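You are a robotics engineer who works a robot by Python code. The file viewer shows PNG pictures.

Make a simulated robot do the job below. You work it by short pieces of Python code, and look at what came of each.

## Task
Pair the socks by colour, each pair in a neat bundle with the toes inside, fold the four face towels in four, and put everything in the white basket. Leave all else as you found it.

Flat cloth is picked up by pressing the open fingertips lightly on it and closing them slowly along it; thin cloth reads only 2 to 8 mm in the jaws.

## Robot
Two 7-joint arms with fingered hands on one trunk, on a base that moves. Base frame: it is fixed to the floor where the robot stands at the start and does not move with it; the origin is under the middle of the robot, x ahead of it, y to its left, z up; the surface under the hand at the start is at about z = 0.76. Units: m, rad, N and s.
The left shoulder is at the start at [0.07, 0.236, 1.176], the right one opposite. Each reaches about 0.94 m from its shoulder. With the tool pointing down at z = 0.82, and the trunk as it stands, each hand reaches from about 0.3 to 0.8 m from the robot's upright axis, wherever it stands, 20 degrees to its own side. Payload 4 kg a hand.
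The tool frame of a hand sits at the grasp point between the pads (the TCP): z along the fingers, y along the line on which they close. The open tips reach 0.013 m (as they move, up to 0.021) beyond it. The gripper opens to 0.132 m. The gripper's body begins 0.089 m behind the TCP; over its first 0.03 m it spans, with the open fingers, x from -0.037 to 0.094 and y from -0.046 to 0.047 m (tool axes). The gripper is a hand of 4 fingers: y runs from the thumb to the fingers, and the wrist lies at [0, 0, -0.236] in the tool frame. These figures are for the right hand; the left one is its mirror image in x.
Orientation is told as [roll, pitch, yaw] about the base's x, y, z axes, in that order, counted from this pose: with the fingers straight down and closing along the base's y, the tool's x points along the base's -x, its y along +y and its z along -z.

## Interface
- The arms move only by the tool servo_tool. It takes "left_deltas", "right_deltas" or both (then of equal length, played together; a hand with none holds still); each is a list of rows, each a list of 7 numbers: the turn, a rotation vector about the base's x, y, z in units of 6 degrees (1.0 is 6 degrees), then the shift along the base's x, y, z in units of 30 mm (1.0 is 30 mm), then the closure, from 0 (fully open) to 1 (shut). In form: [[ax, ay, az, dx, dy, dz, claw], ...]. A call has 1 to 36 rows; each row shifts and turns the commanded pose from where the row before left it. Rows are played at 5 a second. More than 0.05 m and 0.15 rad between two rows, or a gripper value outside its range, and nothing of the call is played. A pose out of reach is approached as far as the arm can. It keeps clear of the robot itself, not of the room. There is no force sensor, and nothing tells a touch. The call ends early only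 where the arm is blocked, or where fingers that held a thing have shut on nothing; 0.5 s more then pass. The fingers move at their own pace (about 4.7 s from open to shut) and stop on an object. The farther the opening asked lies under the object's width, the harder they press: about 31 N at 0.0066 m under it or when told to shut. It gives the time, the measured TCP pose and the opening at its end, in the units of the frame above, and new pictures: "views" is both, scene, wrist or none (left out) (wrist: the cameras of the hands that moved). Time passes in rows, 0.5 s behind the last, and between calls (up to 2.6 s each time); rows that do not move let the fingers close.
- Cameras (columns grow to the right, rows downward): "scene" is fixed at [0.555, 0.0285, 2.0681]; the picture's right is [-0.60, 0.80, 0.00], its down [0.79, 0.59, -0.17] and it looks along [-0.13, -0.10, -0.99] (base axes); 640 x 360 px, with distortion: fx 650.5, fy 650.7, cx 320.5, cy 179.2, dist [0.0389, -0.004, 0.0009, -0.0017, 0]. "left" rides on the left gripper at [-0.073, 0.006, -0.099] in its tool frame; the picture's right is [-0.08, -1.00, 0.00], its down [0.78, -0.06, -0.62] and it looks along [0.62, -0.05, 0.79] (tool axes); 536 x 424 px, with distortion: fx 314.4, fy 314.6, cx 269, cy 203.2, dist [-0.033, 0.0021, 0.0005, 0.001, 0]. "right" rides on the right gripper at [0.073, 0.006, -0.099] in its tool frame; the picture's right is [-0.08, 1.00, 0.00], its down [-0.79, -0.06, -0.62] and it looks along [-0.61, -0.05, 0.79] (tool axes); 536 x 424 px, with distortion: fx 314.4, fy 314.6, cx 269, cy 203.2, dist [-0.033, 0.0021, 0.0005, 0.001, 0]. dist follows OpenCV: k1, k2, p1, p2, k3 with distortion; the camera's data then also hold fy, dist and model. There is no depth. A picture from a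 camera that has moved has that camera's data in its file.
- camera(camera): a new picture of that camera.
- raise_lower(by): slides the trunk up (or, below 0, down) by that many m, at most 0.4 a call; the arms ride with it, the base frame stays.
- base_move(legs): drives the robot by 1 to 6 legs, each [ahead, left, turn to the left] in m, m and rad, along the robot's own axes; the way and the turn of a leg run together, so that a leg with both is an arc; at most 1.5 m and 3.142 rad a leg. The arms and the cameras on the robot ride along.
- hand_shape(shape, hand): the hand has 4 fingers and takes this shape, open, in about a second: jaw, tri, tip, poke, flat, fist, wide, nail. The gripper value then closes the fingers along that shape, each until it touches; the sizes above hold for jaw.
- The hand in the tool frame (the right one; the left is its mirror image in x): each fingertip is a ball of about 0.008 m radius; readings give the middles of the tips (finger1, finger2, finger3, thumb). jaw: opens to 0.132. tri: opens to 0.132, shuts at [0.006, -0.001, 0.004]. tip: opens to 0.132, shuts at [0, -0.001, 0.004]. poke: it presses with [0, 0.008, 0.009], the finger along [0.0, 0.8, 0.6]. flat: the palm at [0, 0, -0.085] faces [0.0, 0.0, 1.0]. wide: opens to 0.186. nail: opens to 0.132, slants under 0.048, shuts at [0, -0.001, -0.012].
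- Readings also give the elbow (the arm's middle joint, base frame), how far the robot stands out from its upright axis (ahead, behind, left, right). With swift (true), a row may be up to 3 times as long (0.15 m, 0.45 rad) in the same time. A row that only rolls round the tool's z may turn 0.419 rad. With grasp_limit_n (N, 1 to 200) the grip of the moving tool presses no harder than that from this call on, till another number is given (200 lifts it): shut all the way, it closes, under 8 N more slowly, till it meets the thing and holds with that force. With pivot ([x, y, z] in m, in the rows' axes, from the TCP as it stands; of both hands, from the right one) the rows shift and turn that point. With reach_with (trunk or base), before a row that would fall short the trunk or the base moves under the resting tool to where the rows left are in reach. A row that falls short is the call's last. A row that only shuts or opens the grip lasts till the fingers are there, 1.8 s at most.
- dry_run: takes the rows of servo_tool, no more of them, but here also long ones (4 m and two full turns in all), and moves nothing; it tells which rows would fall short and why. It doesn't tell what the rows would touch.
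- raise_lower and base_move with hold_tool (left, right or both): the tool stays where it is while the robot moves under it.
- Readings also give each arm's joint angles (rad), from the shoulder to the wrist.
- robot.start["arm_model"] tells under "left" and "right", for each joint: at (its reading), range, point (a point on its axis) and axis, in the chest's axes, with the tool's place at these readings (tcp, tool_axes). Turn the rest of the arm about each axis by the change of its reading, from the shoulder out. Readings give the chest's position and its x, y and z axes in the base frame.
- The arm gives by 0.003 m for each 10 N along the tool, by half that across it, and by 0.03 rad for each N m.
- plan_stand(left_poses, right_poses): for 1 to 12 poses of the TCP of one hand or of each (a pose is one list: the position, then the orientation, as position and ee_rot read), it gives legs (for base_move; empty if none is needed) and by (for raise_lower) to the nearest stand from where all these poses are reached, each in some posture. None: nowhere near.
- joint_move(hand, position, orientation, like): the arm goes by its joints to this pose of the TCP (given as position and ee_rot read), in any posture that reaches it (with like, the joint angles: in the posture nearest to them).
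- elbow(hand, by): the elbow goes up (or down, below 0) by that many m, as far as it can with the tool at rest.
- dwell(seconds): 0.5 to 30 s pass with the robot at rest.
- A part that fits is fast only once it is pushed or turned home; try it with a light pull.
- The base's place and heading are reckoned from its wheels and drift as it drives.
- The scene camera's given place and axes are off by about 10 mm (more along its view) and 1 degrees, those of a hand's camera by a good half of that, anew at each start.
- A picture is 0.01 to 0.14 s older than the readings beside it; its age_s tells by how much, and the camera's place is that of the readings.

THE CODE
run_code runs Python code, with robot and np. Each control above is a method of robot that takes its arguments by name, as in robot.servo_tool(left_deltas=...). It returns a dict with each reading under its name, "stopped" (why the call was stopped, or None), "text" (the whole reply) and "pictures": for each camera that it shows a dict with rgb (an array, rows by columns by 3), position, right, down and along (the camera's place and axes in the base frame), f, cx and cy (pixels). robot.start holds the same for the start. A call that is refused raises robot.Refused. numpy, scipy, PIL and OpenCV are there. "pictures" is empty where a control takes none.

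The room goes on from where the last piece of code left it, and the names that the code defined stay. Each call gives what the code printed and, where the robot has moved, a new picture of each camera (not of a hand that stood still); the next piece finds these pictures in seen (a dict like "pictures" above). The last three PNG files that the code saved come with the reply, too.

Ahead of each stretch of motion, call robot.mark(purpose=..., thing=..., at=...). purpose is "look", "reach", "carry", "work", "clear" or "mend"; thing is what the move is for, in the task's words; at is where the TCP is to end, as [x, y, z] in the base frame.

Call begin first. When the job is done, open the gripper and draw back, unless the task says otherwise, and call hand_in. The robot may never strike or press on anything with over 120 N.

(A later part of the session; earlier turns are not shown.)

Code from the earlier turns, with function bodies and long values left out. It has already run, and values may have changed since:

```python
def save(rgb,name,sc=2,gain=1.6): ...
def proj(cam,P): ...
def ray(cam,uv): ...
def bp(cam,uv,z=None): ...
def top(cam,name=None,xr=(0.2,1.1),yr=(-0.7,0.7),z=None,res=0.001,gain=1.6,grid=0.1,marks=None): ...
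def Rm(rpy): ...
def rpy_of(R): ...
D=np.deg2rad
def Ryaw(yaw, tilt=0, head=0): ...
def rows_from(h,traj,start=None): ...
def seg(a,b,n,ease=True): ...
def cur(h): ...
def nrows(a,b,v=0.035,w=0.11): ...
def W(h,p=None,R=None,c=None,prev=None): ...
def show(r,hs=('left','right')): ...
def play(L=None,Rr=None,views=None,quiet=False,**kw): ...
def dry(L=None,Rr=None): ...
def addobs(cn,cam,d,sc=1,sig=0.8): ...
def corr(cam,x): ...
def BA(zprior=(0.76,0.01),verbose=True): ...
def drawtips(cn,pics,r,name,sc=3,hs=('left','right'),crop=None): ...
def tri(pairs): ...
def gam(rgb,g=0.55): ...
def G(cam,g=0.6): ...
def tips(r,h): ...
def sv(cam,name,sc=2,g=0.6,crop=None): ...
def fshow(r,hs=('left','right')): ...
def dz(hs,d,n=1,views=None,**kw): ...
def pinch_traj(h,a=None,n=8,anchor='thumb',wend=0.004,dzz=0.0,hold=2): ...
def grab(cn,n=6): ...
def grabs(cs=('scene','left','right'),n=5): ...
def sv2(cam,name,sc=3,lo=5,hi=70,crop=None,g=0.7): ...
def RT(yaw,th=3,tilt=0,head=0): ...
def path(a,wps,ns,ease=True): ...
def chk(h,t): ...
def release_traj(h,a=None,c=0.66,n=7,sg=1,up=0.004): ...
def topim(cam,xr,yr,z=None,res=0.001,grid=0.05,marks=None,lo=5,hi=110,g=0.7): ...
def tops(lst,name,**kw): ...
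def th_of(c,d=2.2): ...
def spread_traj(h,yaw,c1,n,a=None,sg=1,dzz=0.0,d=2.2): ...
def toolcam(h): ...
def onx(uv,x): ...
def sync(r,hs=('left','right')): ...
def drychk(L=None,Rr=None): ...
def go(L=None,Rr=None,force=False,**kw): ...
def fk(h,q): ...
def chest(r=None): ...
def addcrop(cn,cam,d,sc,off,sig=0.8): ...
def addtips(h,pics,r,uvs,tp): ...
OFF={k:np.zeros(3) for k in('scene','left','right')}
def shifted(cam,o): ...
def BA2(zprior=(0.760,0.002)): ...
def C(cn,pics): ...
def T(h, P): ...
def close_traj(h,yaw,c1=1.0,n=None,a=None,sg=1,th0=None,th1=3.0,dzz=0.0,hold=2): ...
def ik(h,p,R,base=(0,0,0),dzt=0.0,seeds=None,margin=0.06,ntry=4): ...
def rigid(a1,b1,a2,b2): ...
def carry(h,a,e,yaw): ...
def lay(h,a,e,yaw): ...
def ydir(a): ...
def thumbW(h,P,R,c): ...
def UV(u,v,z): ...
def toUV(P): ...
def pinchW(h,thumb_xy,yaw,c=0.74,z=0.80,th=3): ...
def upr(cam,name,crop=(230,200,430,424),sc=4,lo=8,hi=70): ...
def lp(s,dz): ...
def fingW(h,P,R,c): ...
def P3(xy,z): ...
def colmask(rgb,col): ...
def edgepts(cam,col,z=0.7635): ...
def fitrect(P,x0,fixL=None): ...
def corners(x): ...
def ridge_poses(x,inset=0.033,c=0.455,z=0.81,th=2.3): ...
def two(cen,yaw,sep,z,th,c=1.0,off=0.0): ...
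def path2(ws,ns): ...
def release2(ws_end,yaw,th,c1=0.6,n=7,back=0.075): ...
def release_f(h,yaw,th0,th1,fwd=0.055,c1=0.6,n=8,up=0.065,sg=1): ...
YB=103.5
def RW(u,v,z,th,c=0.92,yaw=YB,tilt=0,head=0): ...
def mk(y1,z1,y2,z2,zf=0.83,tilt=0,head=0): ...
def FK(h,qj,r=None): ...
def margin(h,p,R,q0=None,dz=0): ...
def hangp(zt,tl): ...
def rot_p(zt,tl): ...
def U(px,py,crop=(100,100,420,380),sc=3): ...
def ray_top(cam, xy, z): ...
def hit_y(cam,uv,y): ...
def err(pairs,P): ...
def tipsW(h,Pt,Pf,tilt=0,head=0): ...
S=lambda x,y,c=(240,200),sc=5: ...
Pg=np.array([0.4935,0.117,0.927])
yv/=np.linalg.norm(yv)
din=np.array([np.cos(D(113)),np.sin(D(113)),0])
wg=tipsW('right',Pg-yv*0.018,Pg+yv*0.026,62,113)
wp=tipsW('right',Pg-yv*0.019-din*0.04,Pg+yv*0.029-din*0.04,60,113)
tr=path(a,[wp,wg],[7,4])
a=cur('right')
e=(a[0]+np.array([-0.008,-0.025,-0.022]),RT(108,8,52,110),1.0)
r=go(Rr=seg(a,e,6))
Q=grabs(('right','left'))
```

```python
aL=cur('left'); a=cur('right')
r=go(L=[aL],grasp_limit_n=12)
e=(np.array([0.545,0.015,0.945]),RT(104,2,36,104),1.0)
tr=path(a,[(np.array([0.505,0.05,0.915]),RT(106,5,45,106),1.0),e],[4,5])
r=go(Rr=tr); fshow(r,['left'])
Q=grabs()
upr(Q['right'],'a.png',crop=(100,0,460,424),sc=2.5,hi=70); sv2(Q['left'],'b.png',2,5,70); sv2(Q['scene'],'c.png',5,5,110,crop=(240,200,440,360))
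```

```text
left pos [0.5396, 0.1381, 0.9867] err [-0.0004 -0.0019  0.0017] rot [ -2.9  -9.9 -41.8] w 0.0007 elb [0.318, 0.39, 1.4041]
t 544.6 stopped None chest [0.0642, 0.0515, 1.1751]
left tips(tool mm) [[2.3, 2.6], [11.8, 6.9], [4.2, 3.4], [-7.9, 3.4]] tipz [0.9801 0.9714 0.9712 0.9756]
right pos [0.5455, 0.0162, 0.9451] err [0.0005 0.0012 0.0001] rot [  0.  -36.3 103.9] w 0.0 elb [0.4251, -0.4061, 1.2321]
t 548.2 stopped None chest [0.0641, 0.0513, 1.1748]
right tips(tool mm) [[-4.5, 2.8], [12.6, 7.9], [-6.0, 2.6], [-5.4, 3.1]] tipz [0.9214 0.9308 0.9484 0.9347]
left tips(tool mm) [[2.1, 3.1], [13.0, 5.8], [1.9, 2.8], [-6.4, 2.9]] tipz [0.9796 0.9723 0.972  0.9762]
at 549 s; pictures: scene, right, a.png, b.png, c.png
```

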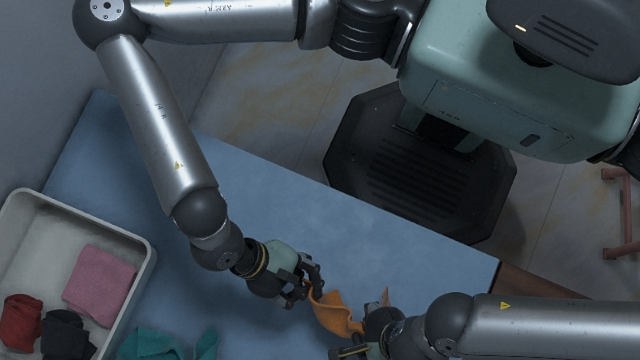

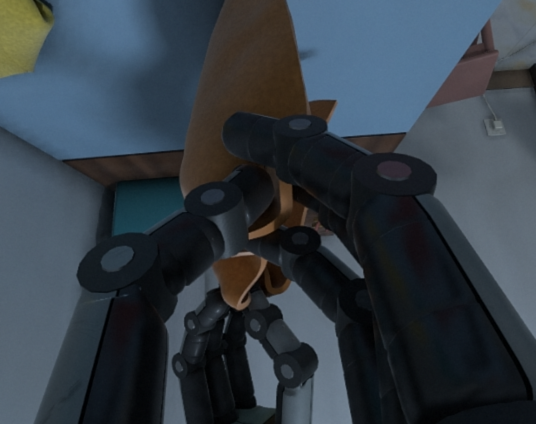

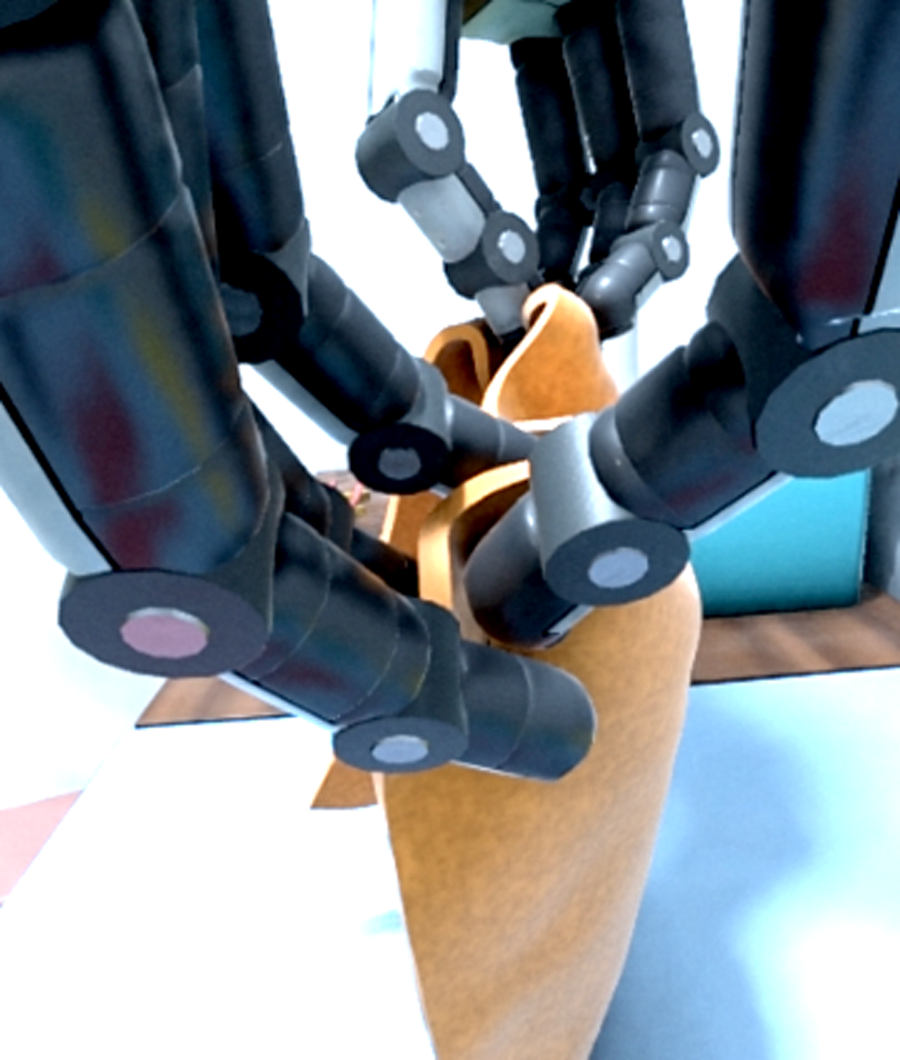

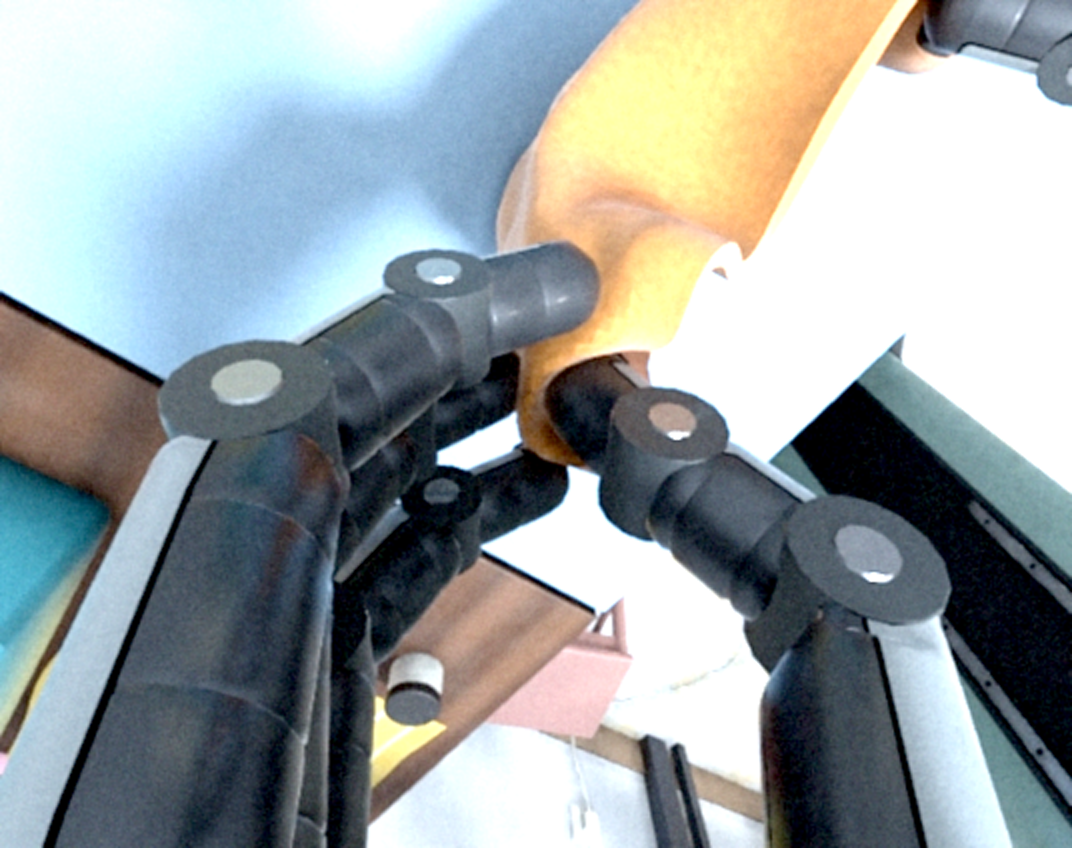

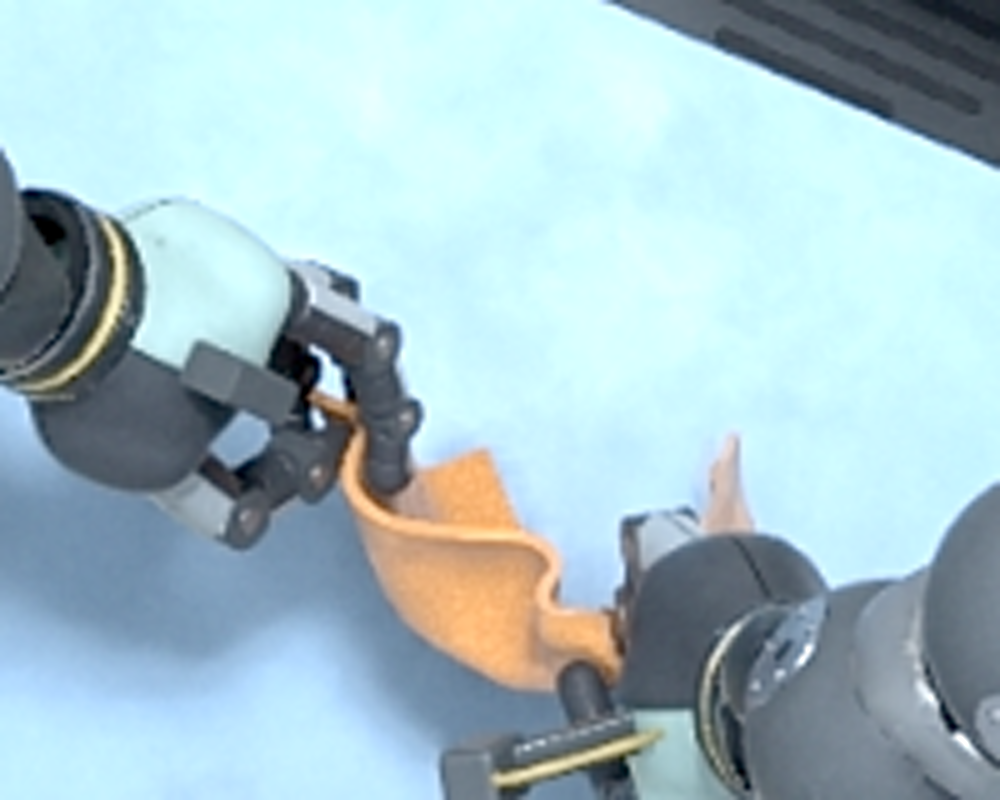

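```python
def LW(u,v,z,th,c=1.0,yaw=YB,tilt=0,head=0):
    q=T('left',UV(u,v,z)); q[2]=z-0.001
    return (q,RT(yaw,th,tilt,head),c)
aL=cur('left'); a=cur('right')
for u in (0.47,0.49,0.51):
    eL=LW(u,0.02,0.975,0,1.0,-66,22,-77); eR=RW(u,-0.150,0.985,0,1.0,103,25,103)
    tL,tR=seg(aL,eL,9),seg(a,eR,9)
    if drychk(tL,tR): print(u); break
r=go(L=tL,Rr=tR); print(r['left_joint angles'],r['right_joint angles'])
Q=grabs()
upr(Q['right'],'a.png',crop=(100,0,460,424),sc=2.5,hi=70); sv2(Q['left'],'b.png',2,5,70); sv2(Q['scene'],'c.png',5,5,110,crop=(240,180,440,340))
```

```text
0.47
left pos [0.4471, 0.1273, 0.9751] err [-0.0003 -0.0019  0.0011] rot [ -4.2 -21.8 -65.3] w 0.0 elb [0.283, 0.466, 1.3961]
right pos [0.4919, -0.0297, 0.9833] err [0.0001 0.001  0.0003] rot [ -2.  -25.3 103. ] w 0.0 elb [0.3928, -0.429, 1.253]
t 551.3 stopped None chest [0.0633, 0.0515, 1.1756]
left tips(tool mm) [[2.1, 3.1], [13.0, 5.8], [2.5, 1.8], [-6.4, 2.9]] tipz [0.9727 0.9608 0.9567 0.9648]
right tips(tool mm) [[-4.5, 2.8], [12.6, 7.9], [-4.9, 3.0], [-5.4, 3.1]] tipz [0.9632 0.9679 0.9823 0.9727]
[2.354, 0.41, -2.157, 2.243, -0.553, 0.321, -2.635] [2.131, 1.182, -1.871, 2.351, -1.129, 0.415, -0.253]
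at 553 s; pictures: scene, right, left, a.png, b.png, c.png
```

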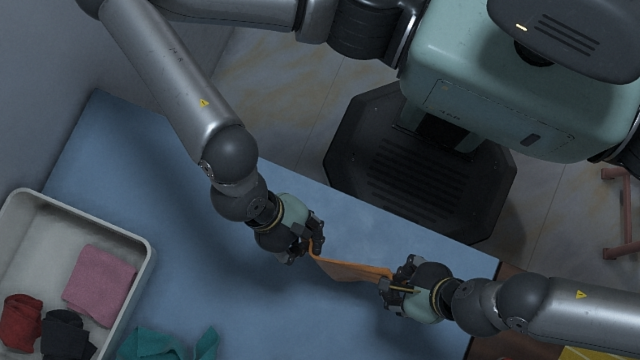

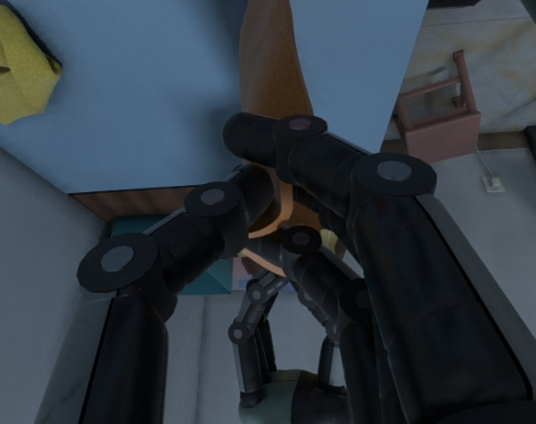

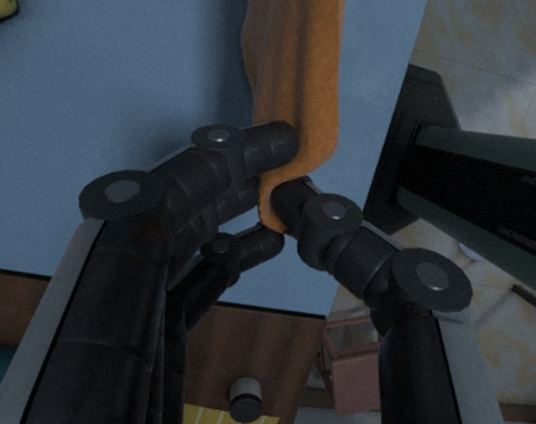

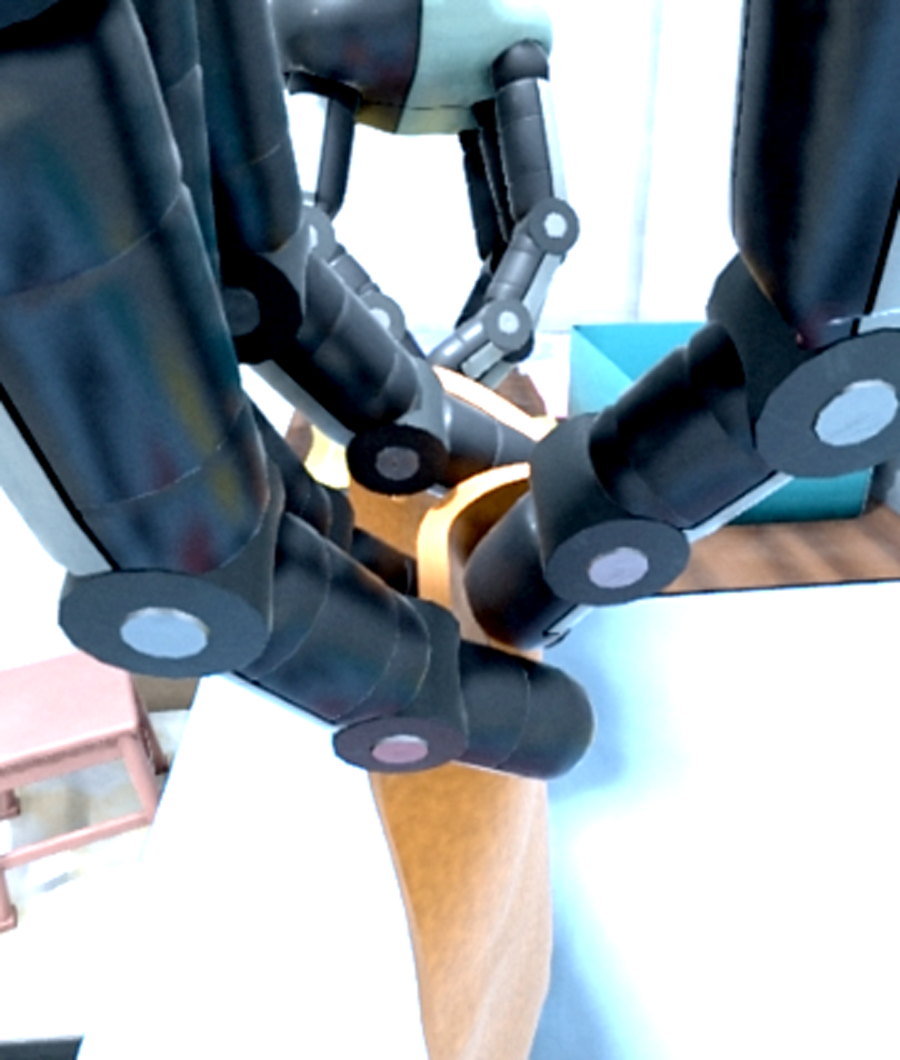

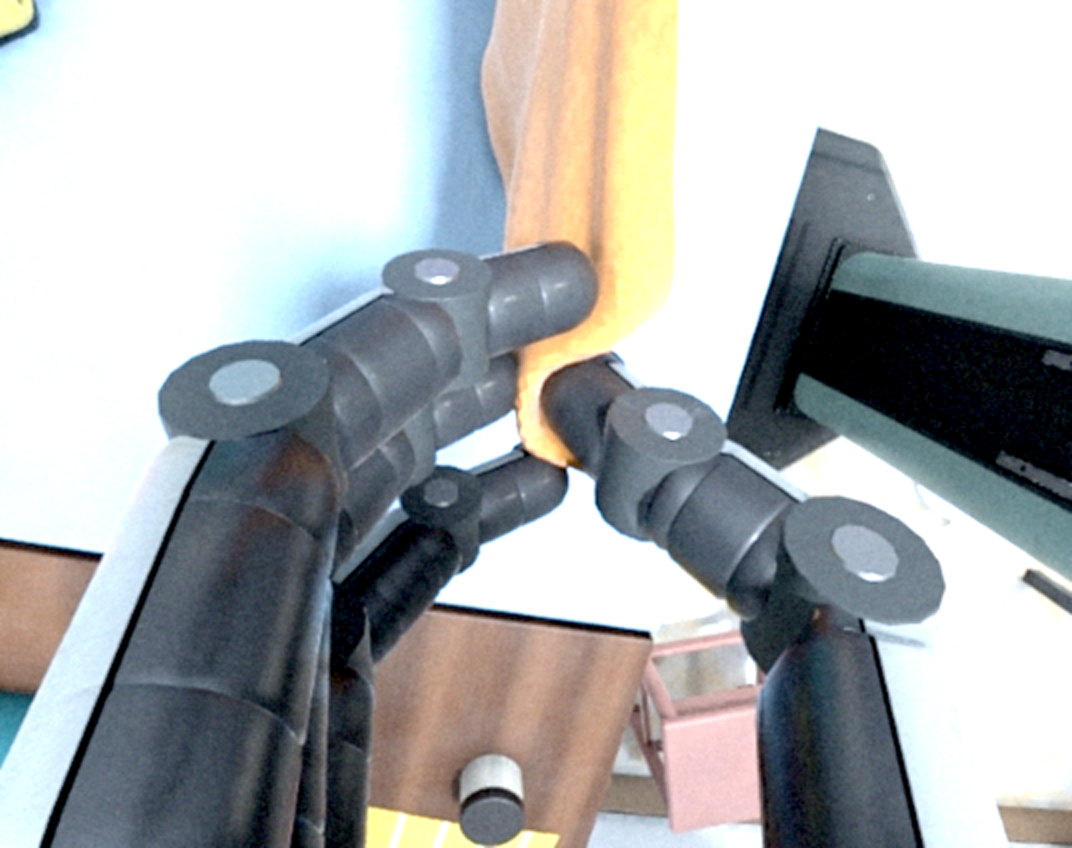

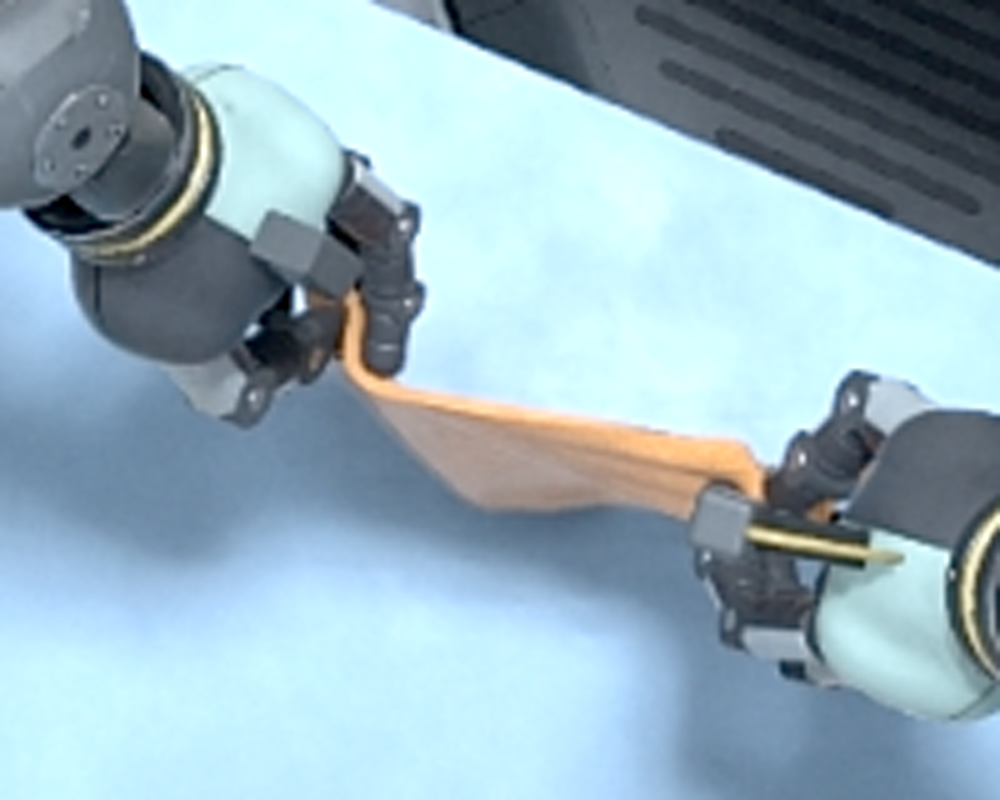

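```python
aL=cur('left'); a=cur('right')
prof=[(0.50,0.945,0,23),(0.54,0.893,4,20),(0.585,0.84,10,16),(0.632,0.800,16,12)]
wL=[LW(u,0.02,z-0.004,-th,1.0,-70,tl,-77) for u,z,th,tl in prof]
wR=[RW(u+0.008,-0.150,z+0.006,th,1.0,103,tl,103) for u,z,th,tl in prof]
tL,tR=path(aL,wL,[4,4,4,4]),path(a,wR,[4,4,4,4])
robot.mark(purpose='work',thing='orange face towel',at=list(np.round(wR[-1][0],3)))
r=go(L=tL,Rr=tR); print(r['left_joint angles'],r['right_joint angles'])
Q=grabs()
sv2(Q['right'],'a.png',2,5,70); sv2(Q['left'],'b.png',2,5,70); tops((('scene',Q),),'c.png',xr=(0.36,0.72),yr=(-0.15,0.25),res=0.0005,z=0.765,hi=110)
```

```text
left pos [0.6041, 0.1652, 0.7969] err [-0.0008 -0.0019  0.0019] rot [-17.1 -12.2 -69.8] w 0.0 elb [0.4078, 0.3462, 1.257]
right pos [0.6568, 0.0101, 0.8051] err [-0.0003  0.0011  0.0011] rot [ 13.8 -12.2 102.8] w 0.0 elb [0.5259, -0.2101, 1.219]
t 556.6 stopped None chest [0.0649, 0.0519, 1.1754]
left tips(tool mm) [[2.1, 3.1], [13.0, 5.8], [2.5, 1.8], [-6.4, 2.9]] tipz [0.7903 0.7797 0.7816 0.788 ]
right tips(tool mm) [[-4.5, 2.8], [12.6, 7.9], [-4.9, 3.0], [-5.4, 3.1]] tipz [0.7886 0.7926 0.7978 0.7929]
[1.883, -0.04, -2.546, 1.281, -0.368, 0.833, -3.014] [1.758, 0.454, -2.175, 1.306, -1.094, 0.611, -0.707]
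at 557 s; pictures: scene, right, left, a.png, b.png, c.png
```

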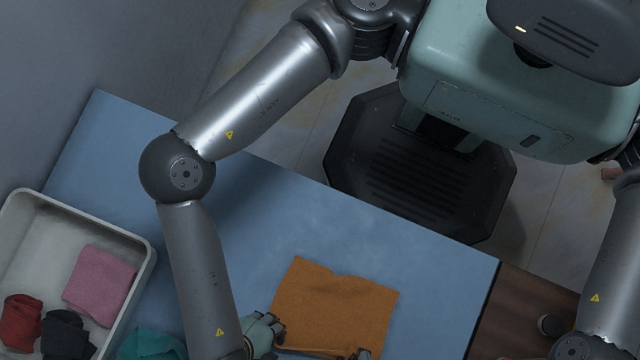

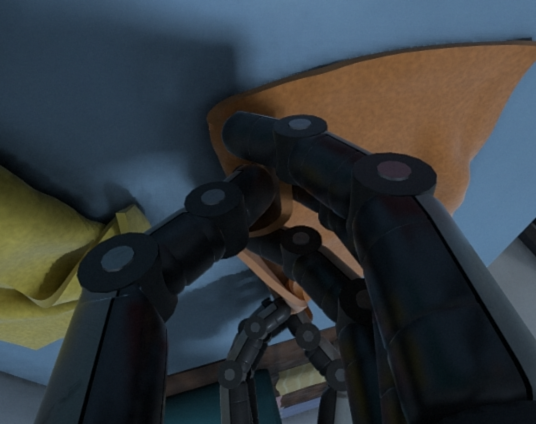

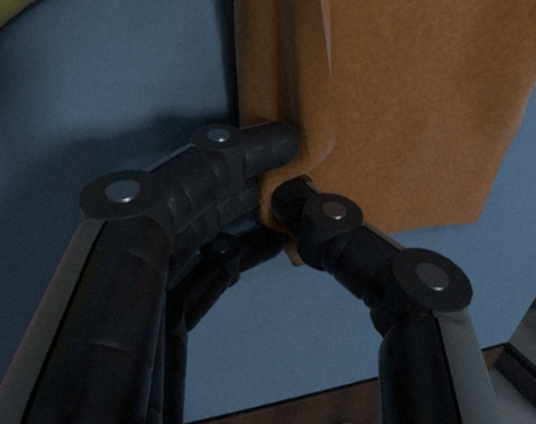

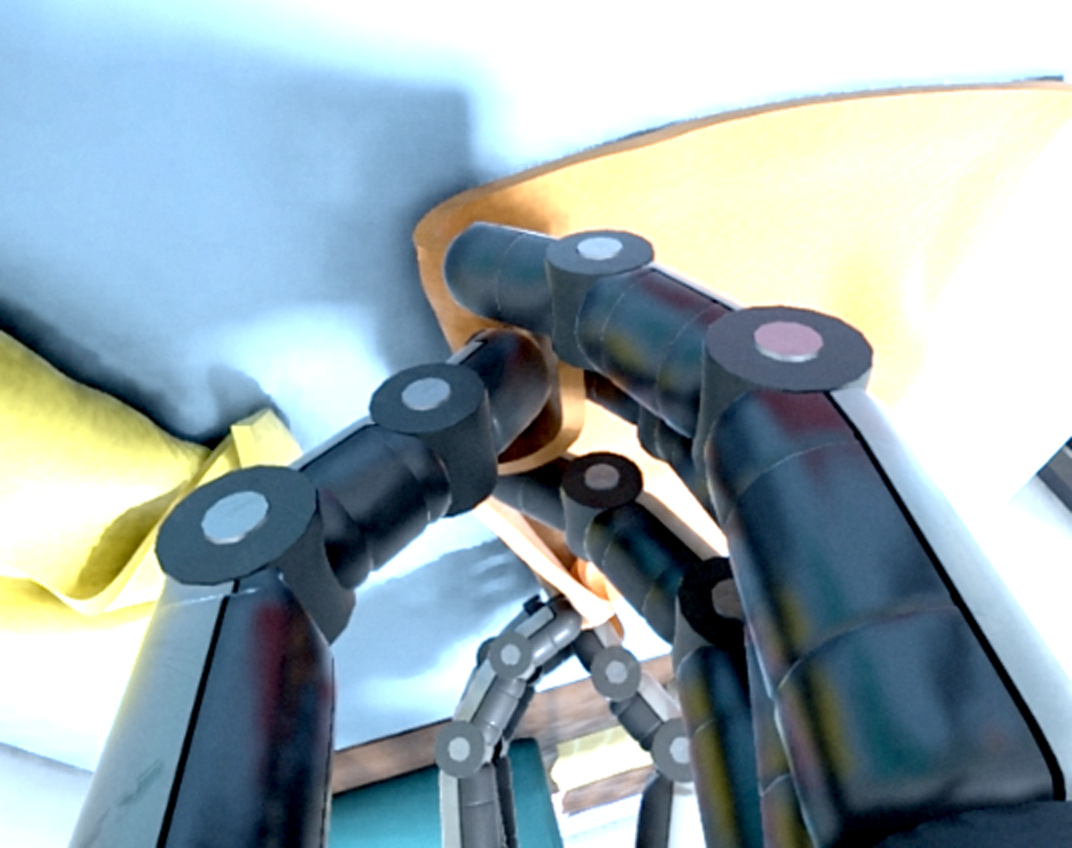

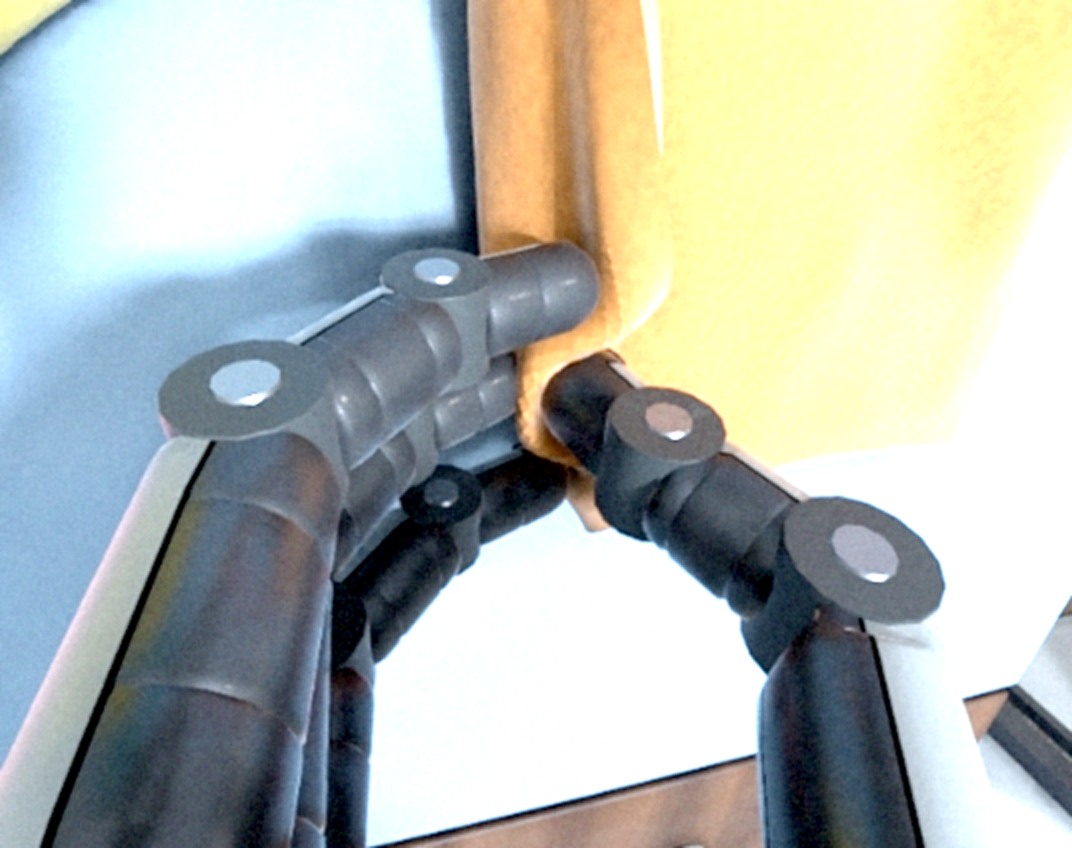

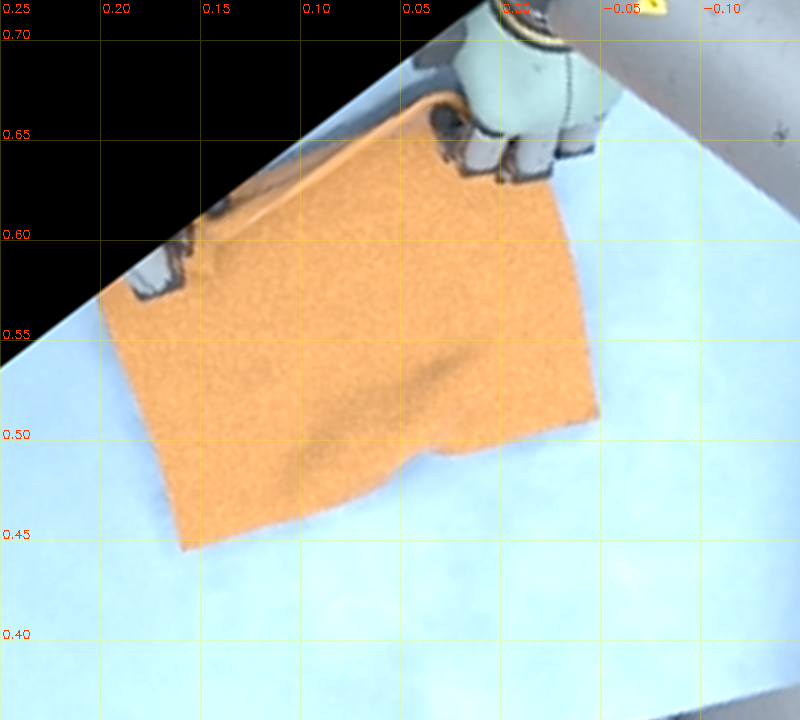

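```python
aL=cur('left'); a=cur('right')
wL=[LW(0.645,0.024,0.793,-16,0.78,-66,12,-77),LW(0.66,0.05,0.795,-12,0.6,-60,10,-77),LW(0.655,0.10,0.815,-4,0.5,-45,6,-77),LW(0.60,0.11,0.865,0,0.45,30,4,-77),LW(0.585,0.085,0.865,2,0.455,103,0,-77)]
wR=[RW(0.648,-0.153,0.803,16,0.78,103,12,103),RW(0.655,-0.18,0.805,12,0.6,103,10,103),RW(0.645,-0.22,0.825,6,0.5,103,6,103),RW(0.60,-0.225,0.86,2,0.455,103,0,103),RW(0.585,-0.21,0.865,2,0.455,103,0,103)]
ns=[5,4,4,10,10]
tL,tR=path(aL,wL,ns),path(a,wR,ns)
robot.mark(purpose='clear',thing='orange face towel',at=list(np.round(wR[-1][0],3)))
r=go(L=tL,Rr=tR)
Q=grabs()
sv2(Q['right'],'a.png',2,5,80); sv2(Q['left'],'b.png',2,5,80); tops((('scene',Q),('left',Q),('right',Q)),'c.png',xr=(0.40,0.80),yr=(-0.10,0.28),res=0.0007,z=0.764,hi=100)
```

```text
left pos [0.5439, 0.2174, 0.8655] err [-0.0001 -0.0019  0.0015] rot [  2.1  -0.3 102.7] w 0.0717 elb [0.3808, 0.4319, 1.2681]
right pos [0.6179, -0.0622, 0.8637] err [ 0.0003 -0.      0.0007] rot [  0.2  -0.2 103.1] w 0.0717 elb [0.4879, -0.301, 1.273]
t 564.2 stopped None chest [0.0646, 0.0517, 1.1754]
left tips(tool mm) [[43.3, 5.7], [44.6, 4.6], [44.7, 4.9], [-46.3, 3.1]] tipz [0.8535 0.8546 0.8541 0.8527]
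right tips(tool mm) [[43.4, 4.3], [43.2, 5.9], [42.9, 5.4], [-45.5, 4.5]] tipz [0.8515 0.85   0.8505 0.851 ]
at 564 s; pictures: scene, right, left, a.png, b.png, c.png
```

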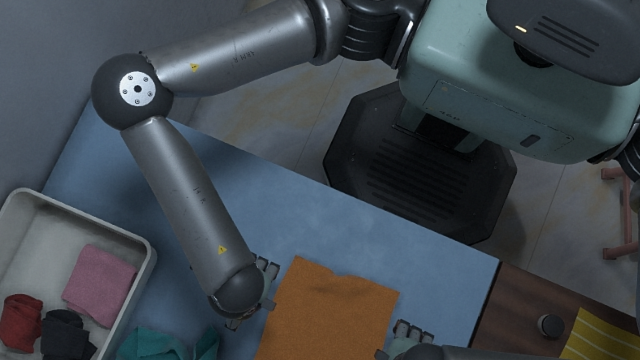

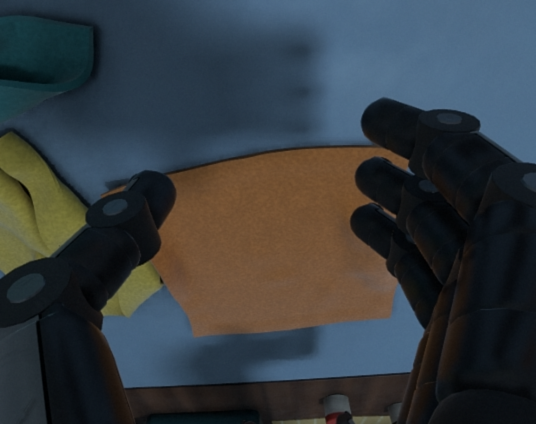

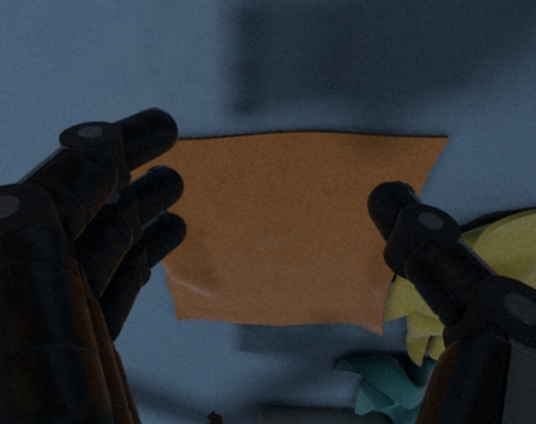

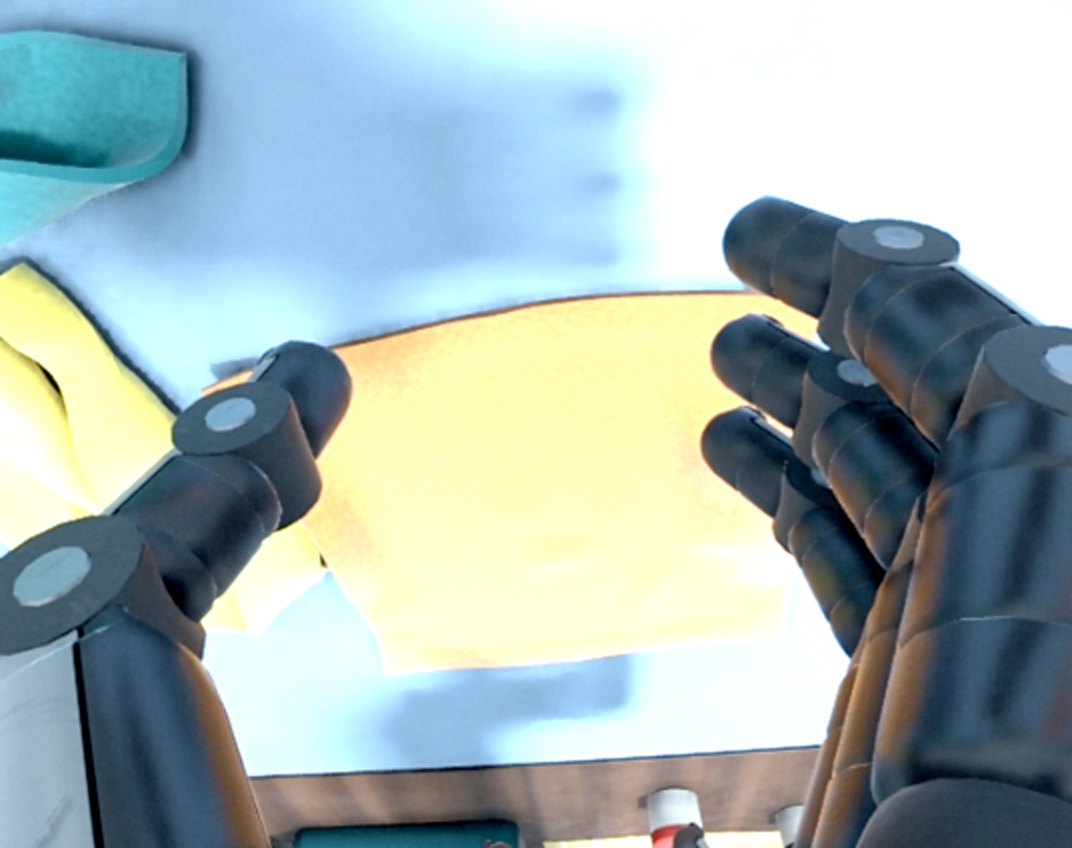

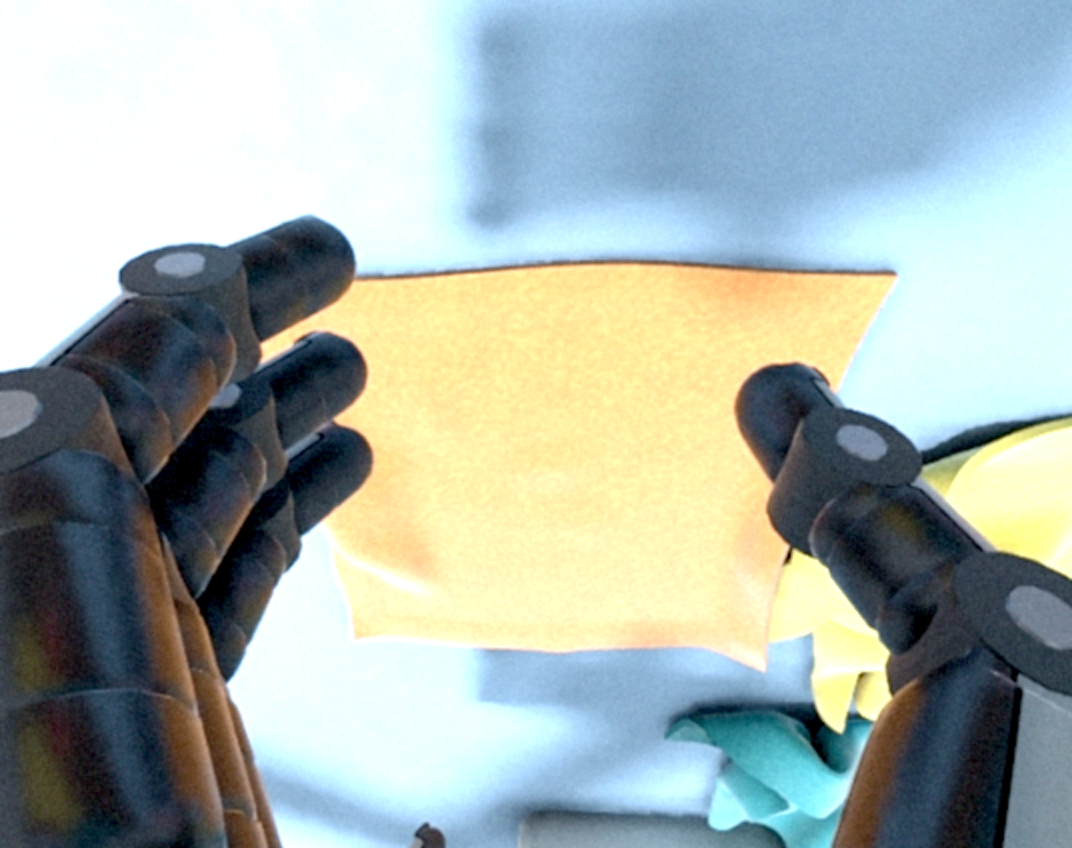

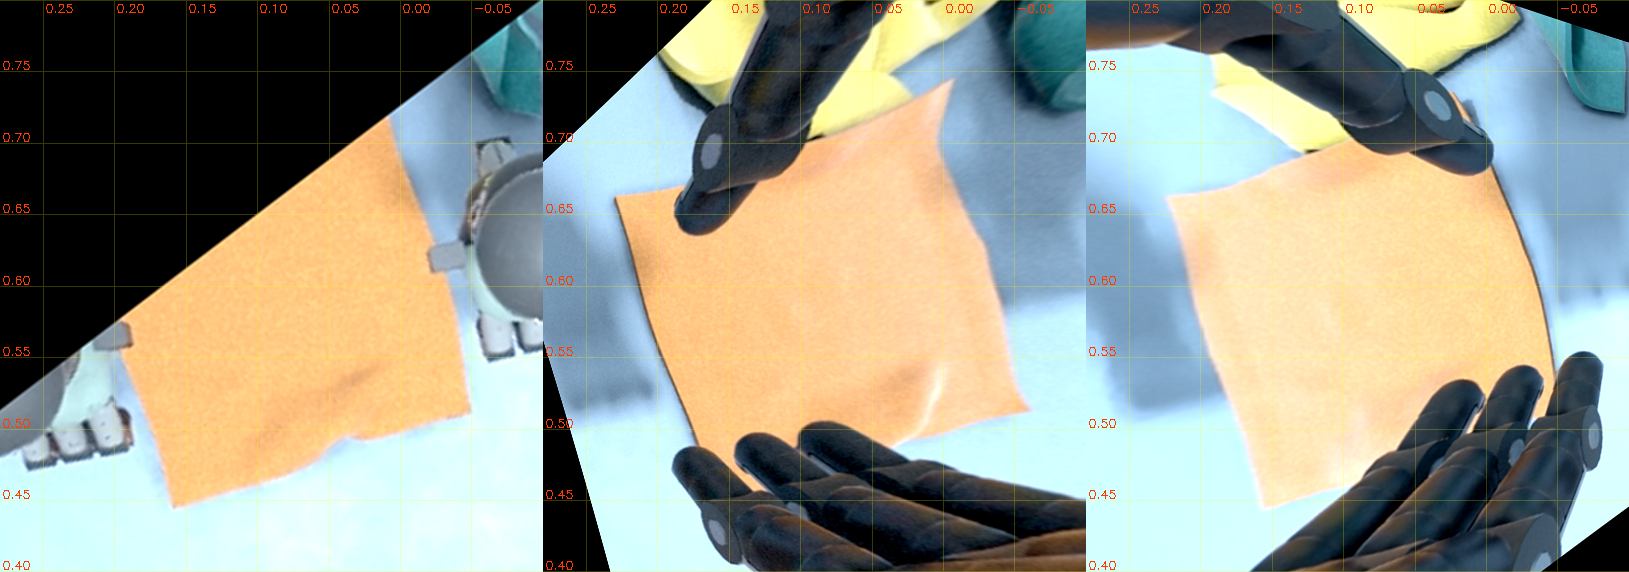

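```python
def fitall(Q,col,x0,cams=('scene','left','right'),fixL=None):
    Ps={c:edgepts(C(c,Q),col) for c in cams if c in Q}
    for c in Ps:
        P=Ps[c]; Ps[c]=P[np.linalg.norm(P-np.array(x0[:2]),axis=1)<0.19] if len(P) else P
    allP=np.vstack([P[np.random.RandomState(0).permutation(len(P))[:400]] for P in Ps.values() if len(P)])
    x,e=fitrect(allP,np.array(x0,float),fixL); print({c:len(P) for c,P in Ps.items()},'fit',x.round(4),'deg',np.rad2deg(x[2]).round(1),'res',round(e,4))
    return x
x=fitall(Q,'orange',[0.587,0.09,D(17.6),0.228,0.228])
tops((('scene',Q),('left',Q),('right',Q)),'c.png',xr=(0.40,0.80),yr=(-0.10,0.28),res=0.0007,z=0.764,hi=100,marks=list(corners(x))+[x[:2]])
print(corners(x).round(3))
```

```text
{'scene': 322, 'left': 605, 'right': 350} fit [0.588  0.0847 0.3275 0.2278 0.2328] deg 18.8 res 0.0016
[[ 0.658  0.232]
 [ 0.733  0.011]
 [ 0.518 -0.062]
 [ 0.443  0.158]]
at 564 s; pictures: c.png
```

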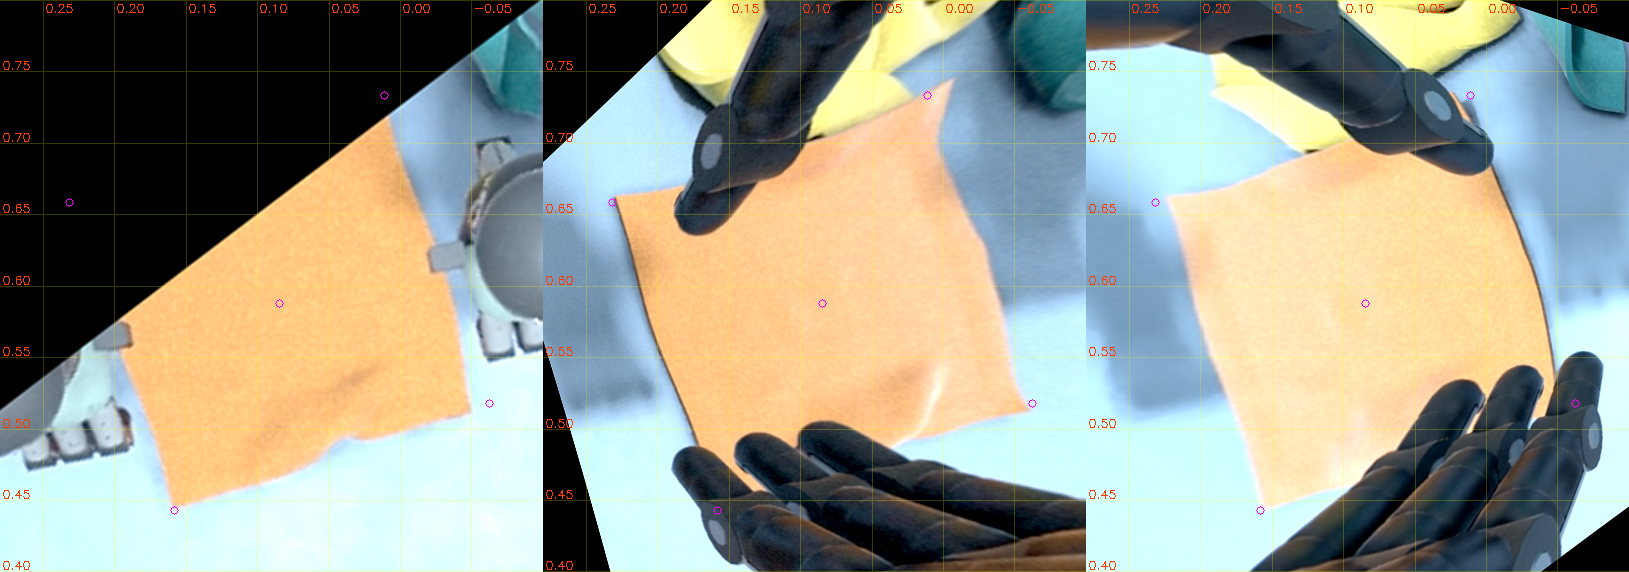

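```python
x=np.array([0.588,0.087,D(17.9),0.228,0.231])
def ridge_grab(x,zl=0.7722,zr=0.7714,n0=6):
    pre,yaw=ridge_poses(x,z=0.805,th=2.0); T_={}
    for h,zz in (('left',zl),('right',zr)):
        g=(np.array([pre[h][0][0],pre[h][0][1],zz]),pre[h][1],pre[h][2])
        t=path(cur(h),[pre[h],g],[n0,4])+[g]
        t+=close_traj(h,yaw,1.0,n=15,a=g,sg=0,th0=2.0,th1=4.5,hold=3)
        T_[h]=t
    return T_['left'],T_['right'],yaw
tL,tR,yaw=ridge_grab(x)
robot.mark(purpose='reach',thing='orange face towel',at=list(np.round(tR[-1][0],3)))
r=go(L=tL,Rr=tR)
Q=grabs()
sv2(Q['right'],'a.png',2,5,70); sv2(Q['left'],'b.png',2,5,70)
```

```text
left pos [0.5563, 0.1635, 0.7748] err [-0.0004 -0.0018  0.0026] rot [  4.6  -0.4 107.6] w 0.0092 elb [0.412, 0.372, 1.2041]
right pos [0.6128, 0.0147, 0.7741] err [0.0007 0.001  0.0027] rot [  2.5  -0.2 107.8] w 0.0082 elb [0.5251, -0.2131, 1.2251]
t 570.5 stopped None chest [0.0639, 0.0519, 1.1751]
left tips(tool mm) [[9.1, 2.8], [13.4, 4.7], [8.9, 4.0], [-7.4, 0.9]] tipz [0.7649 0.7632 0.7634 0.7653]
right tips(tool mm) [[7.5, 4.7], [14.3, 5.4], [9.0, 4.1], [-7.3, 1.3]] tipz [0.7616 0.7613 0.7625 0.7645]
at 571 s; pictures: scene, right, left, a.png, b.png
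```

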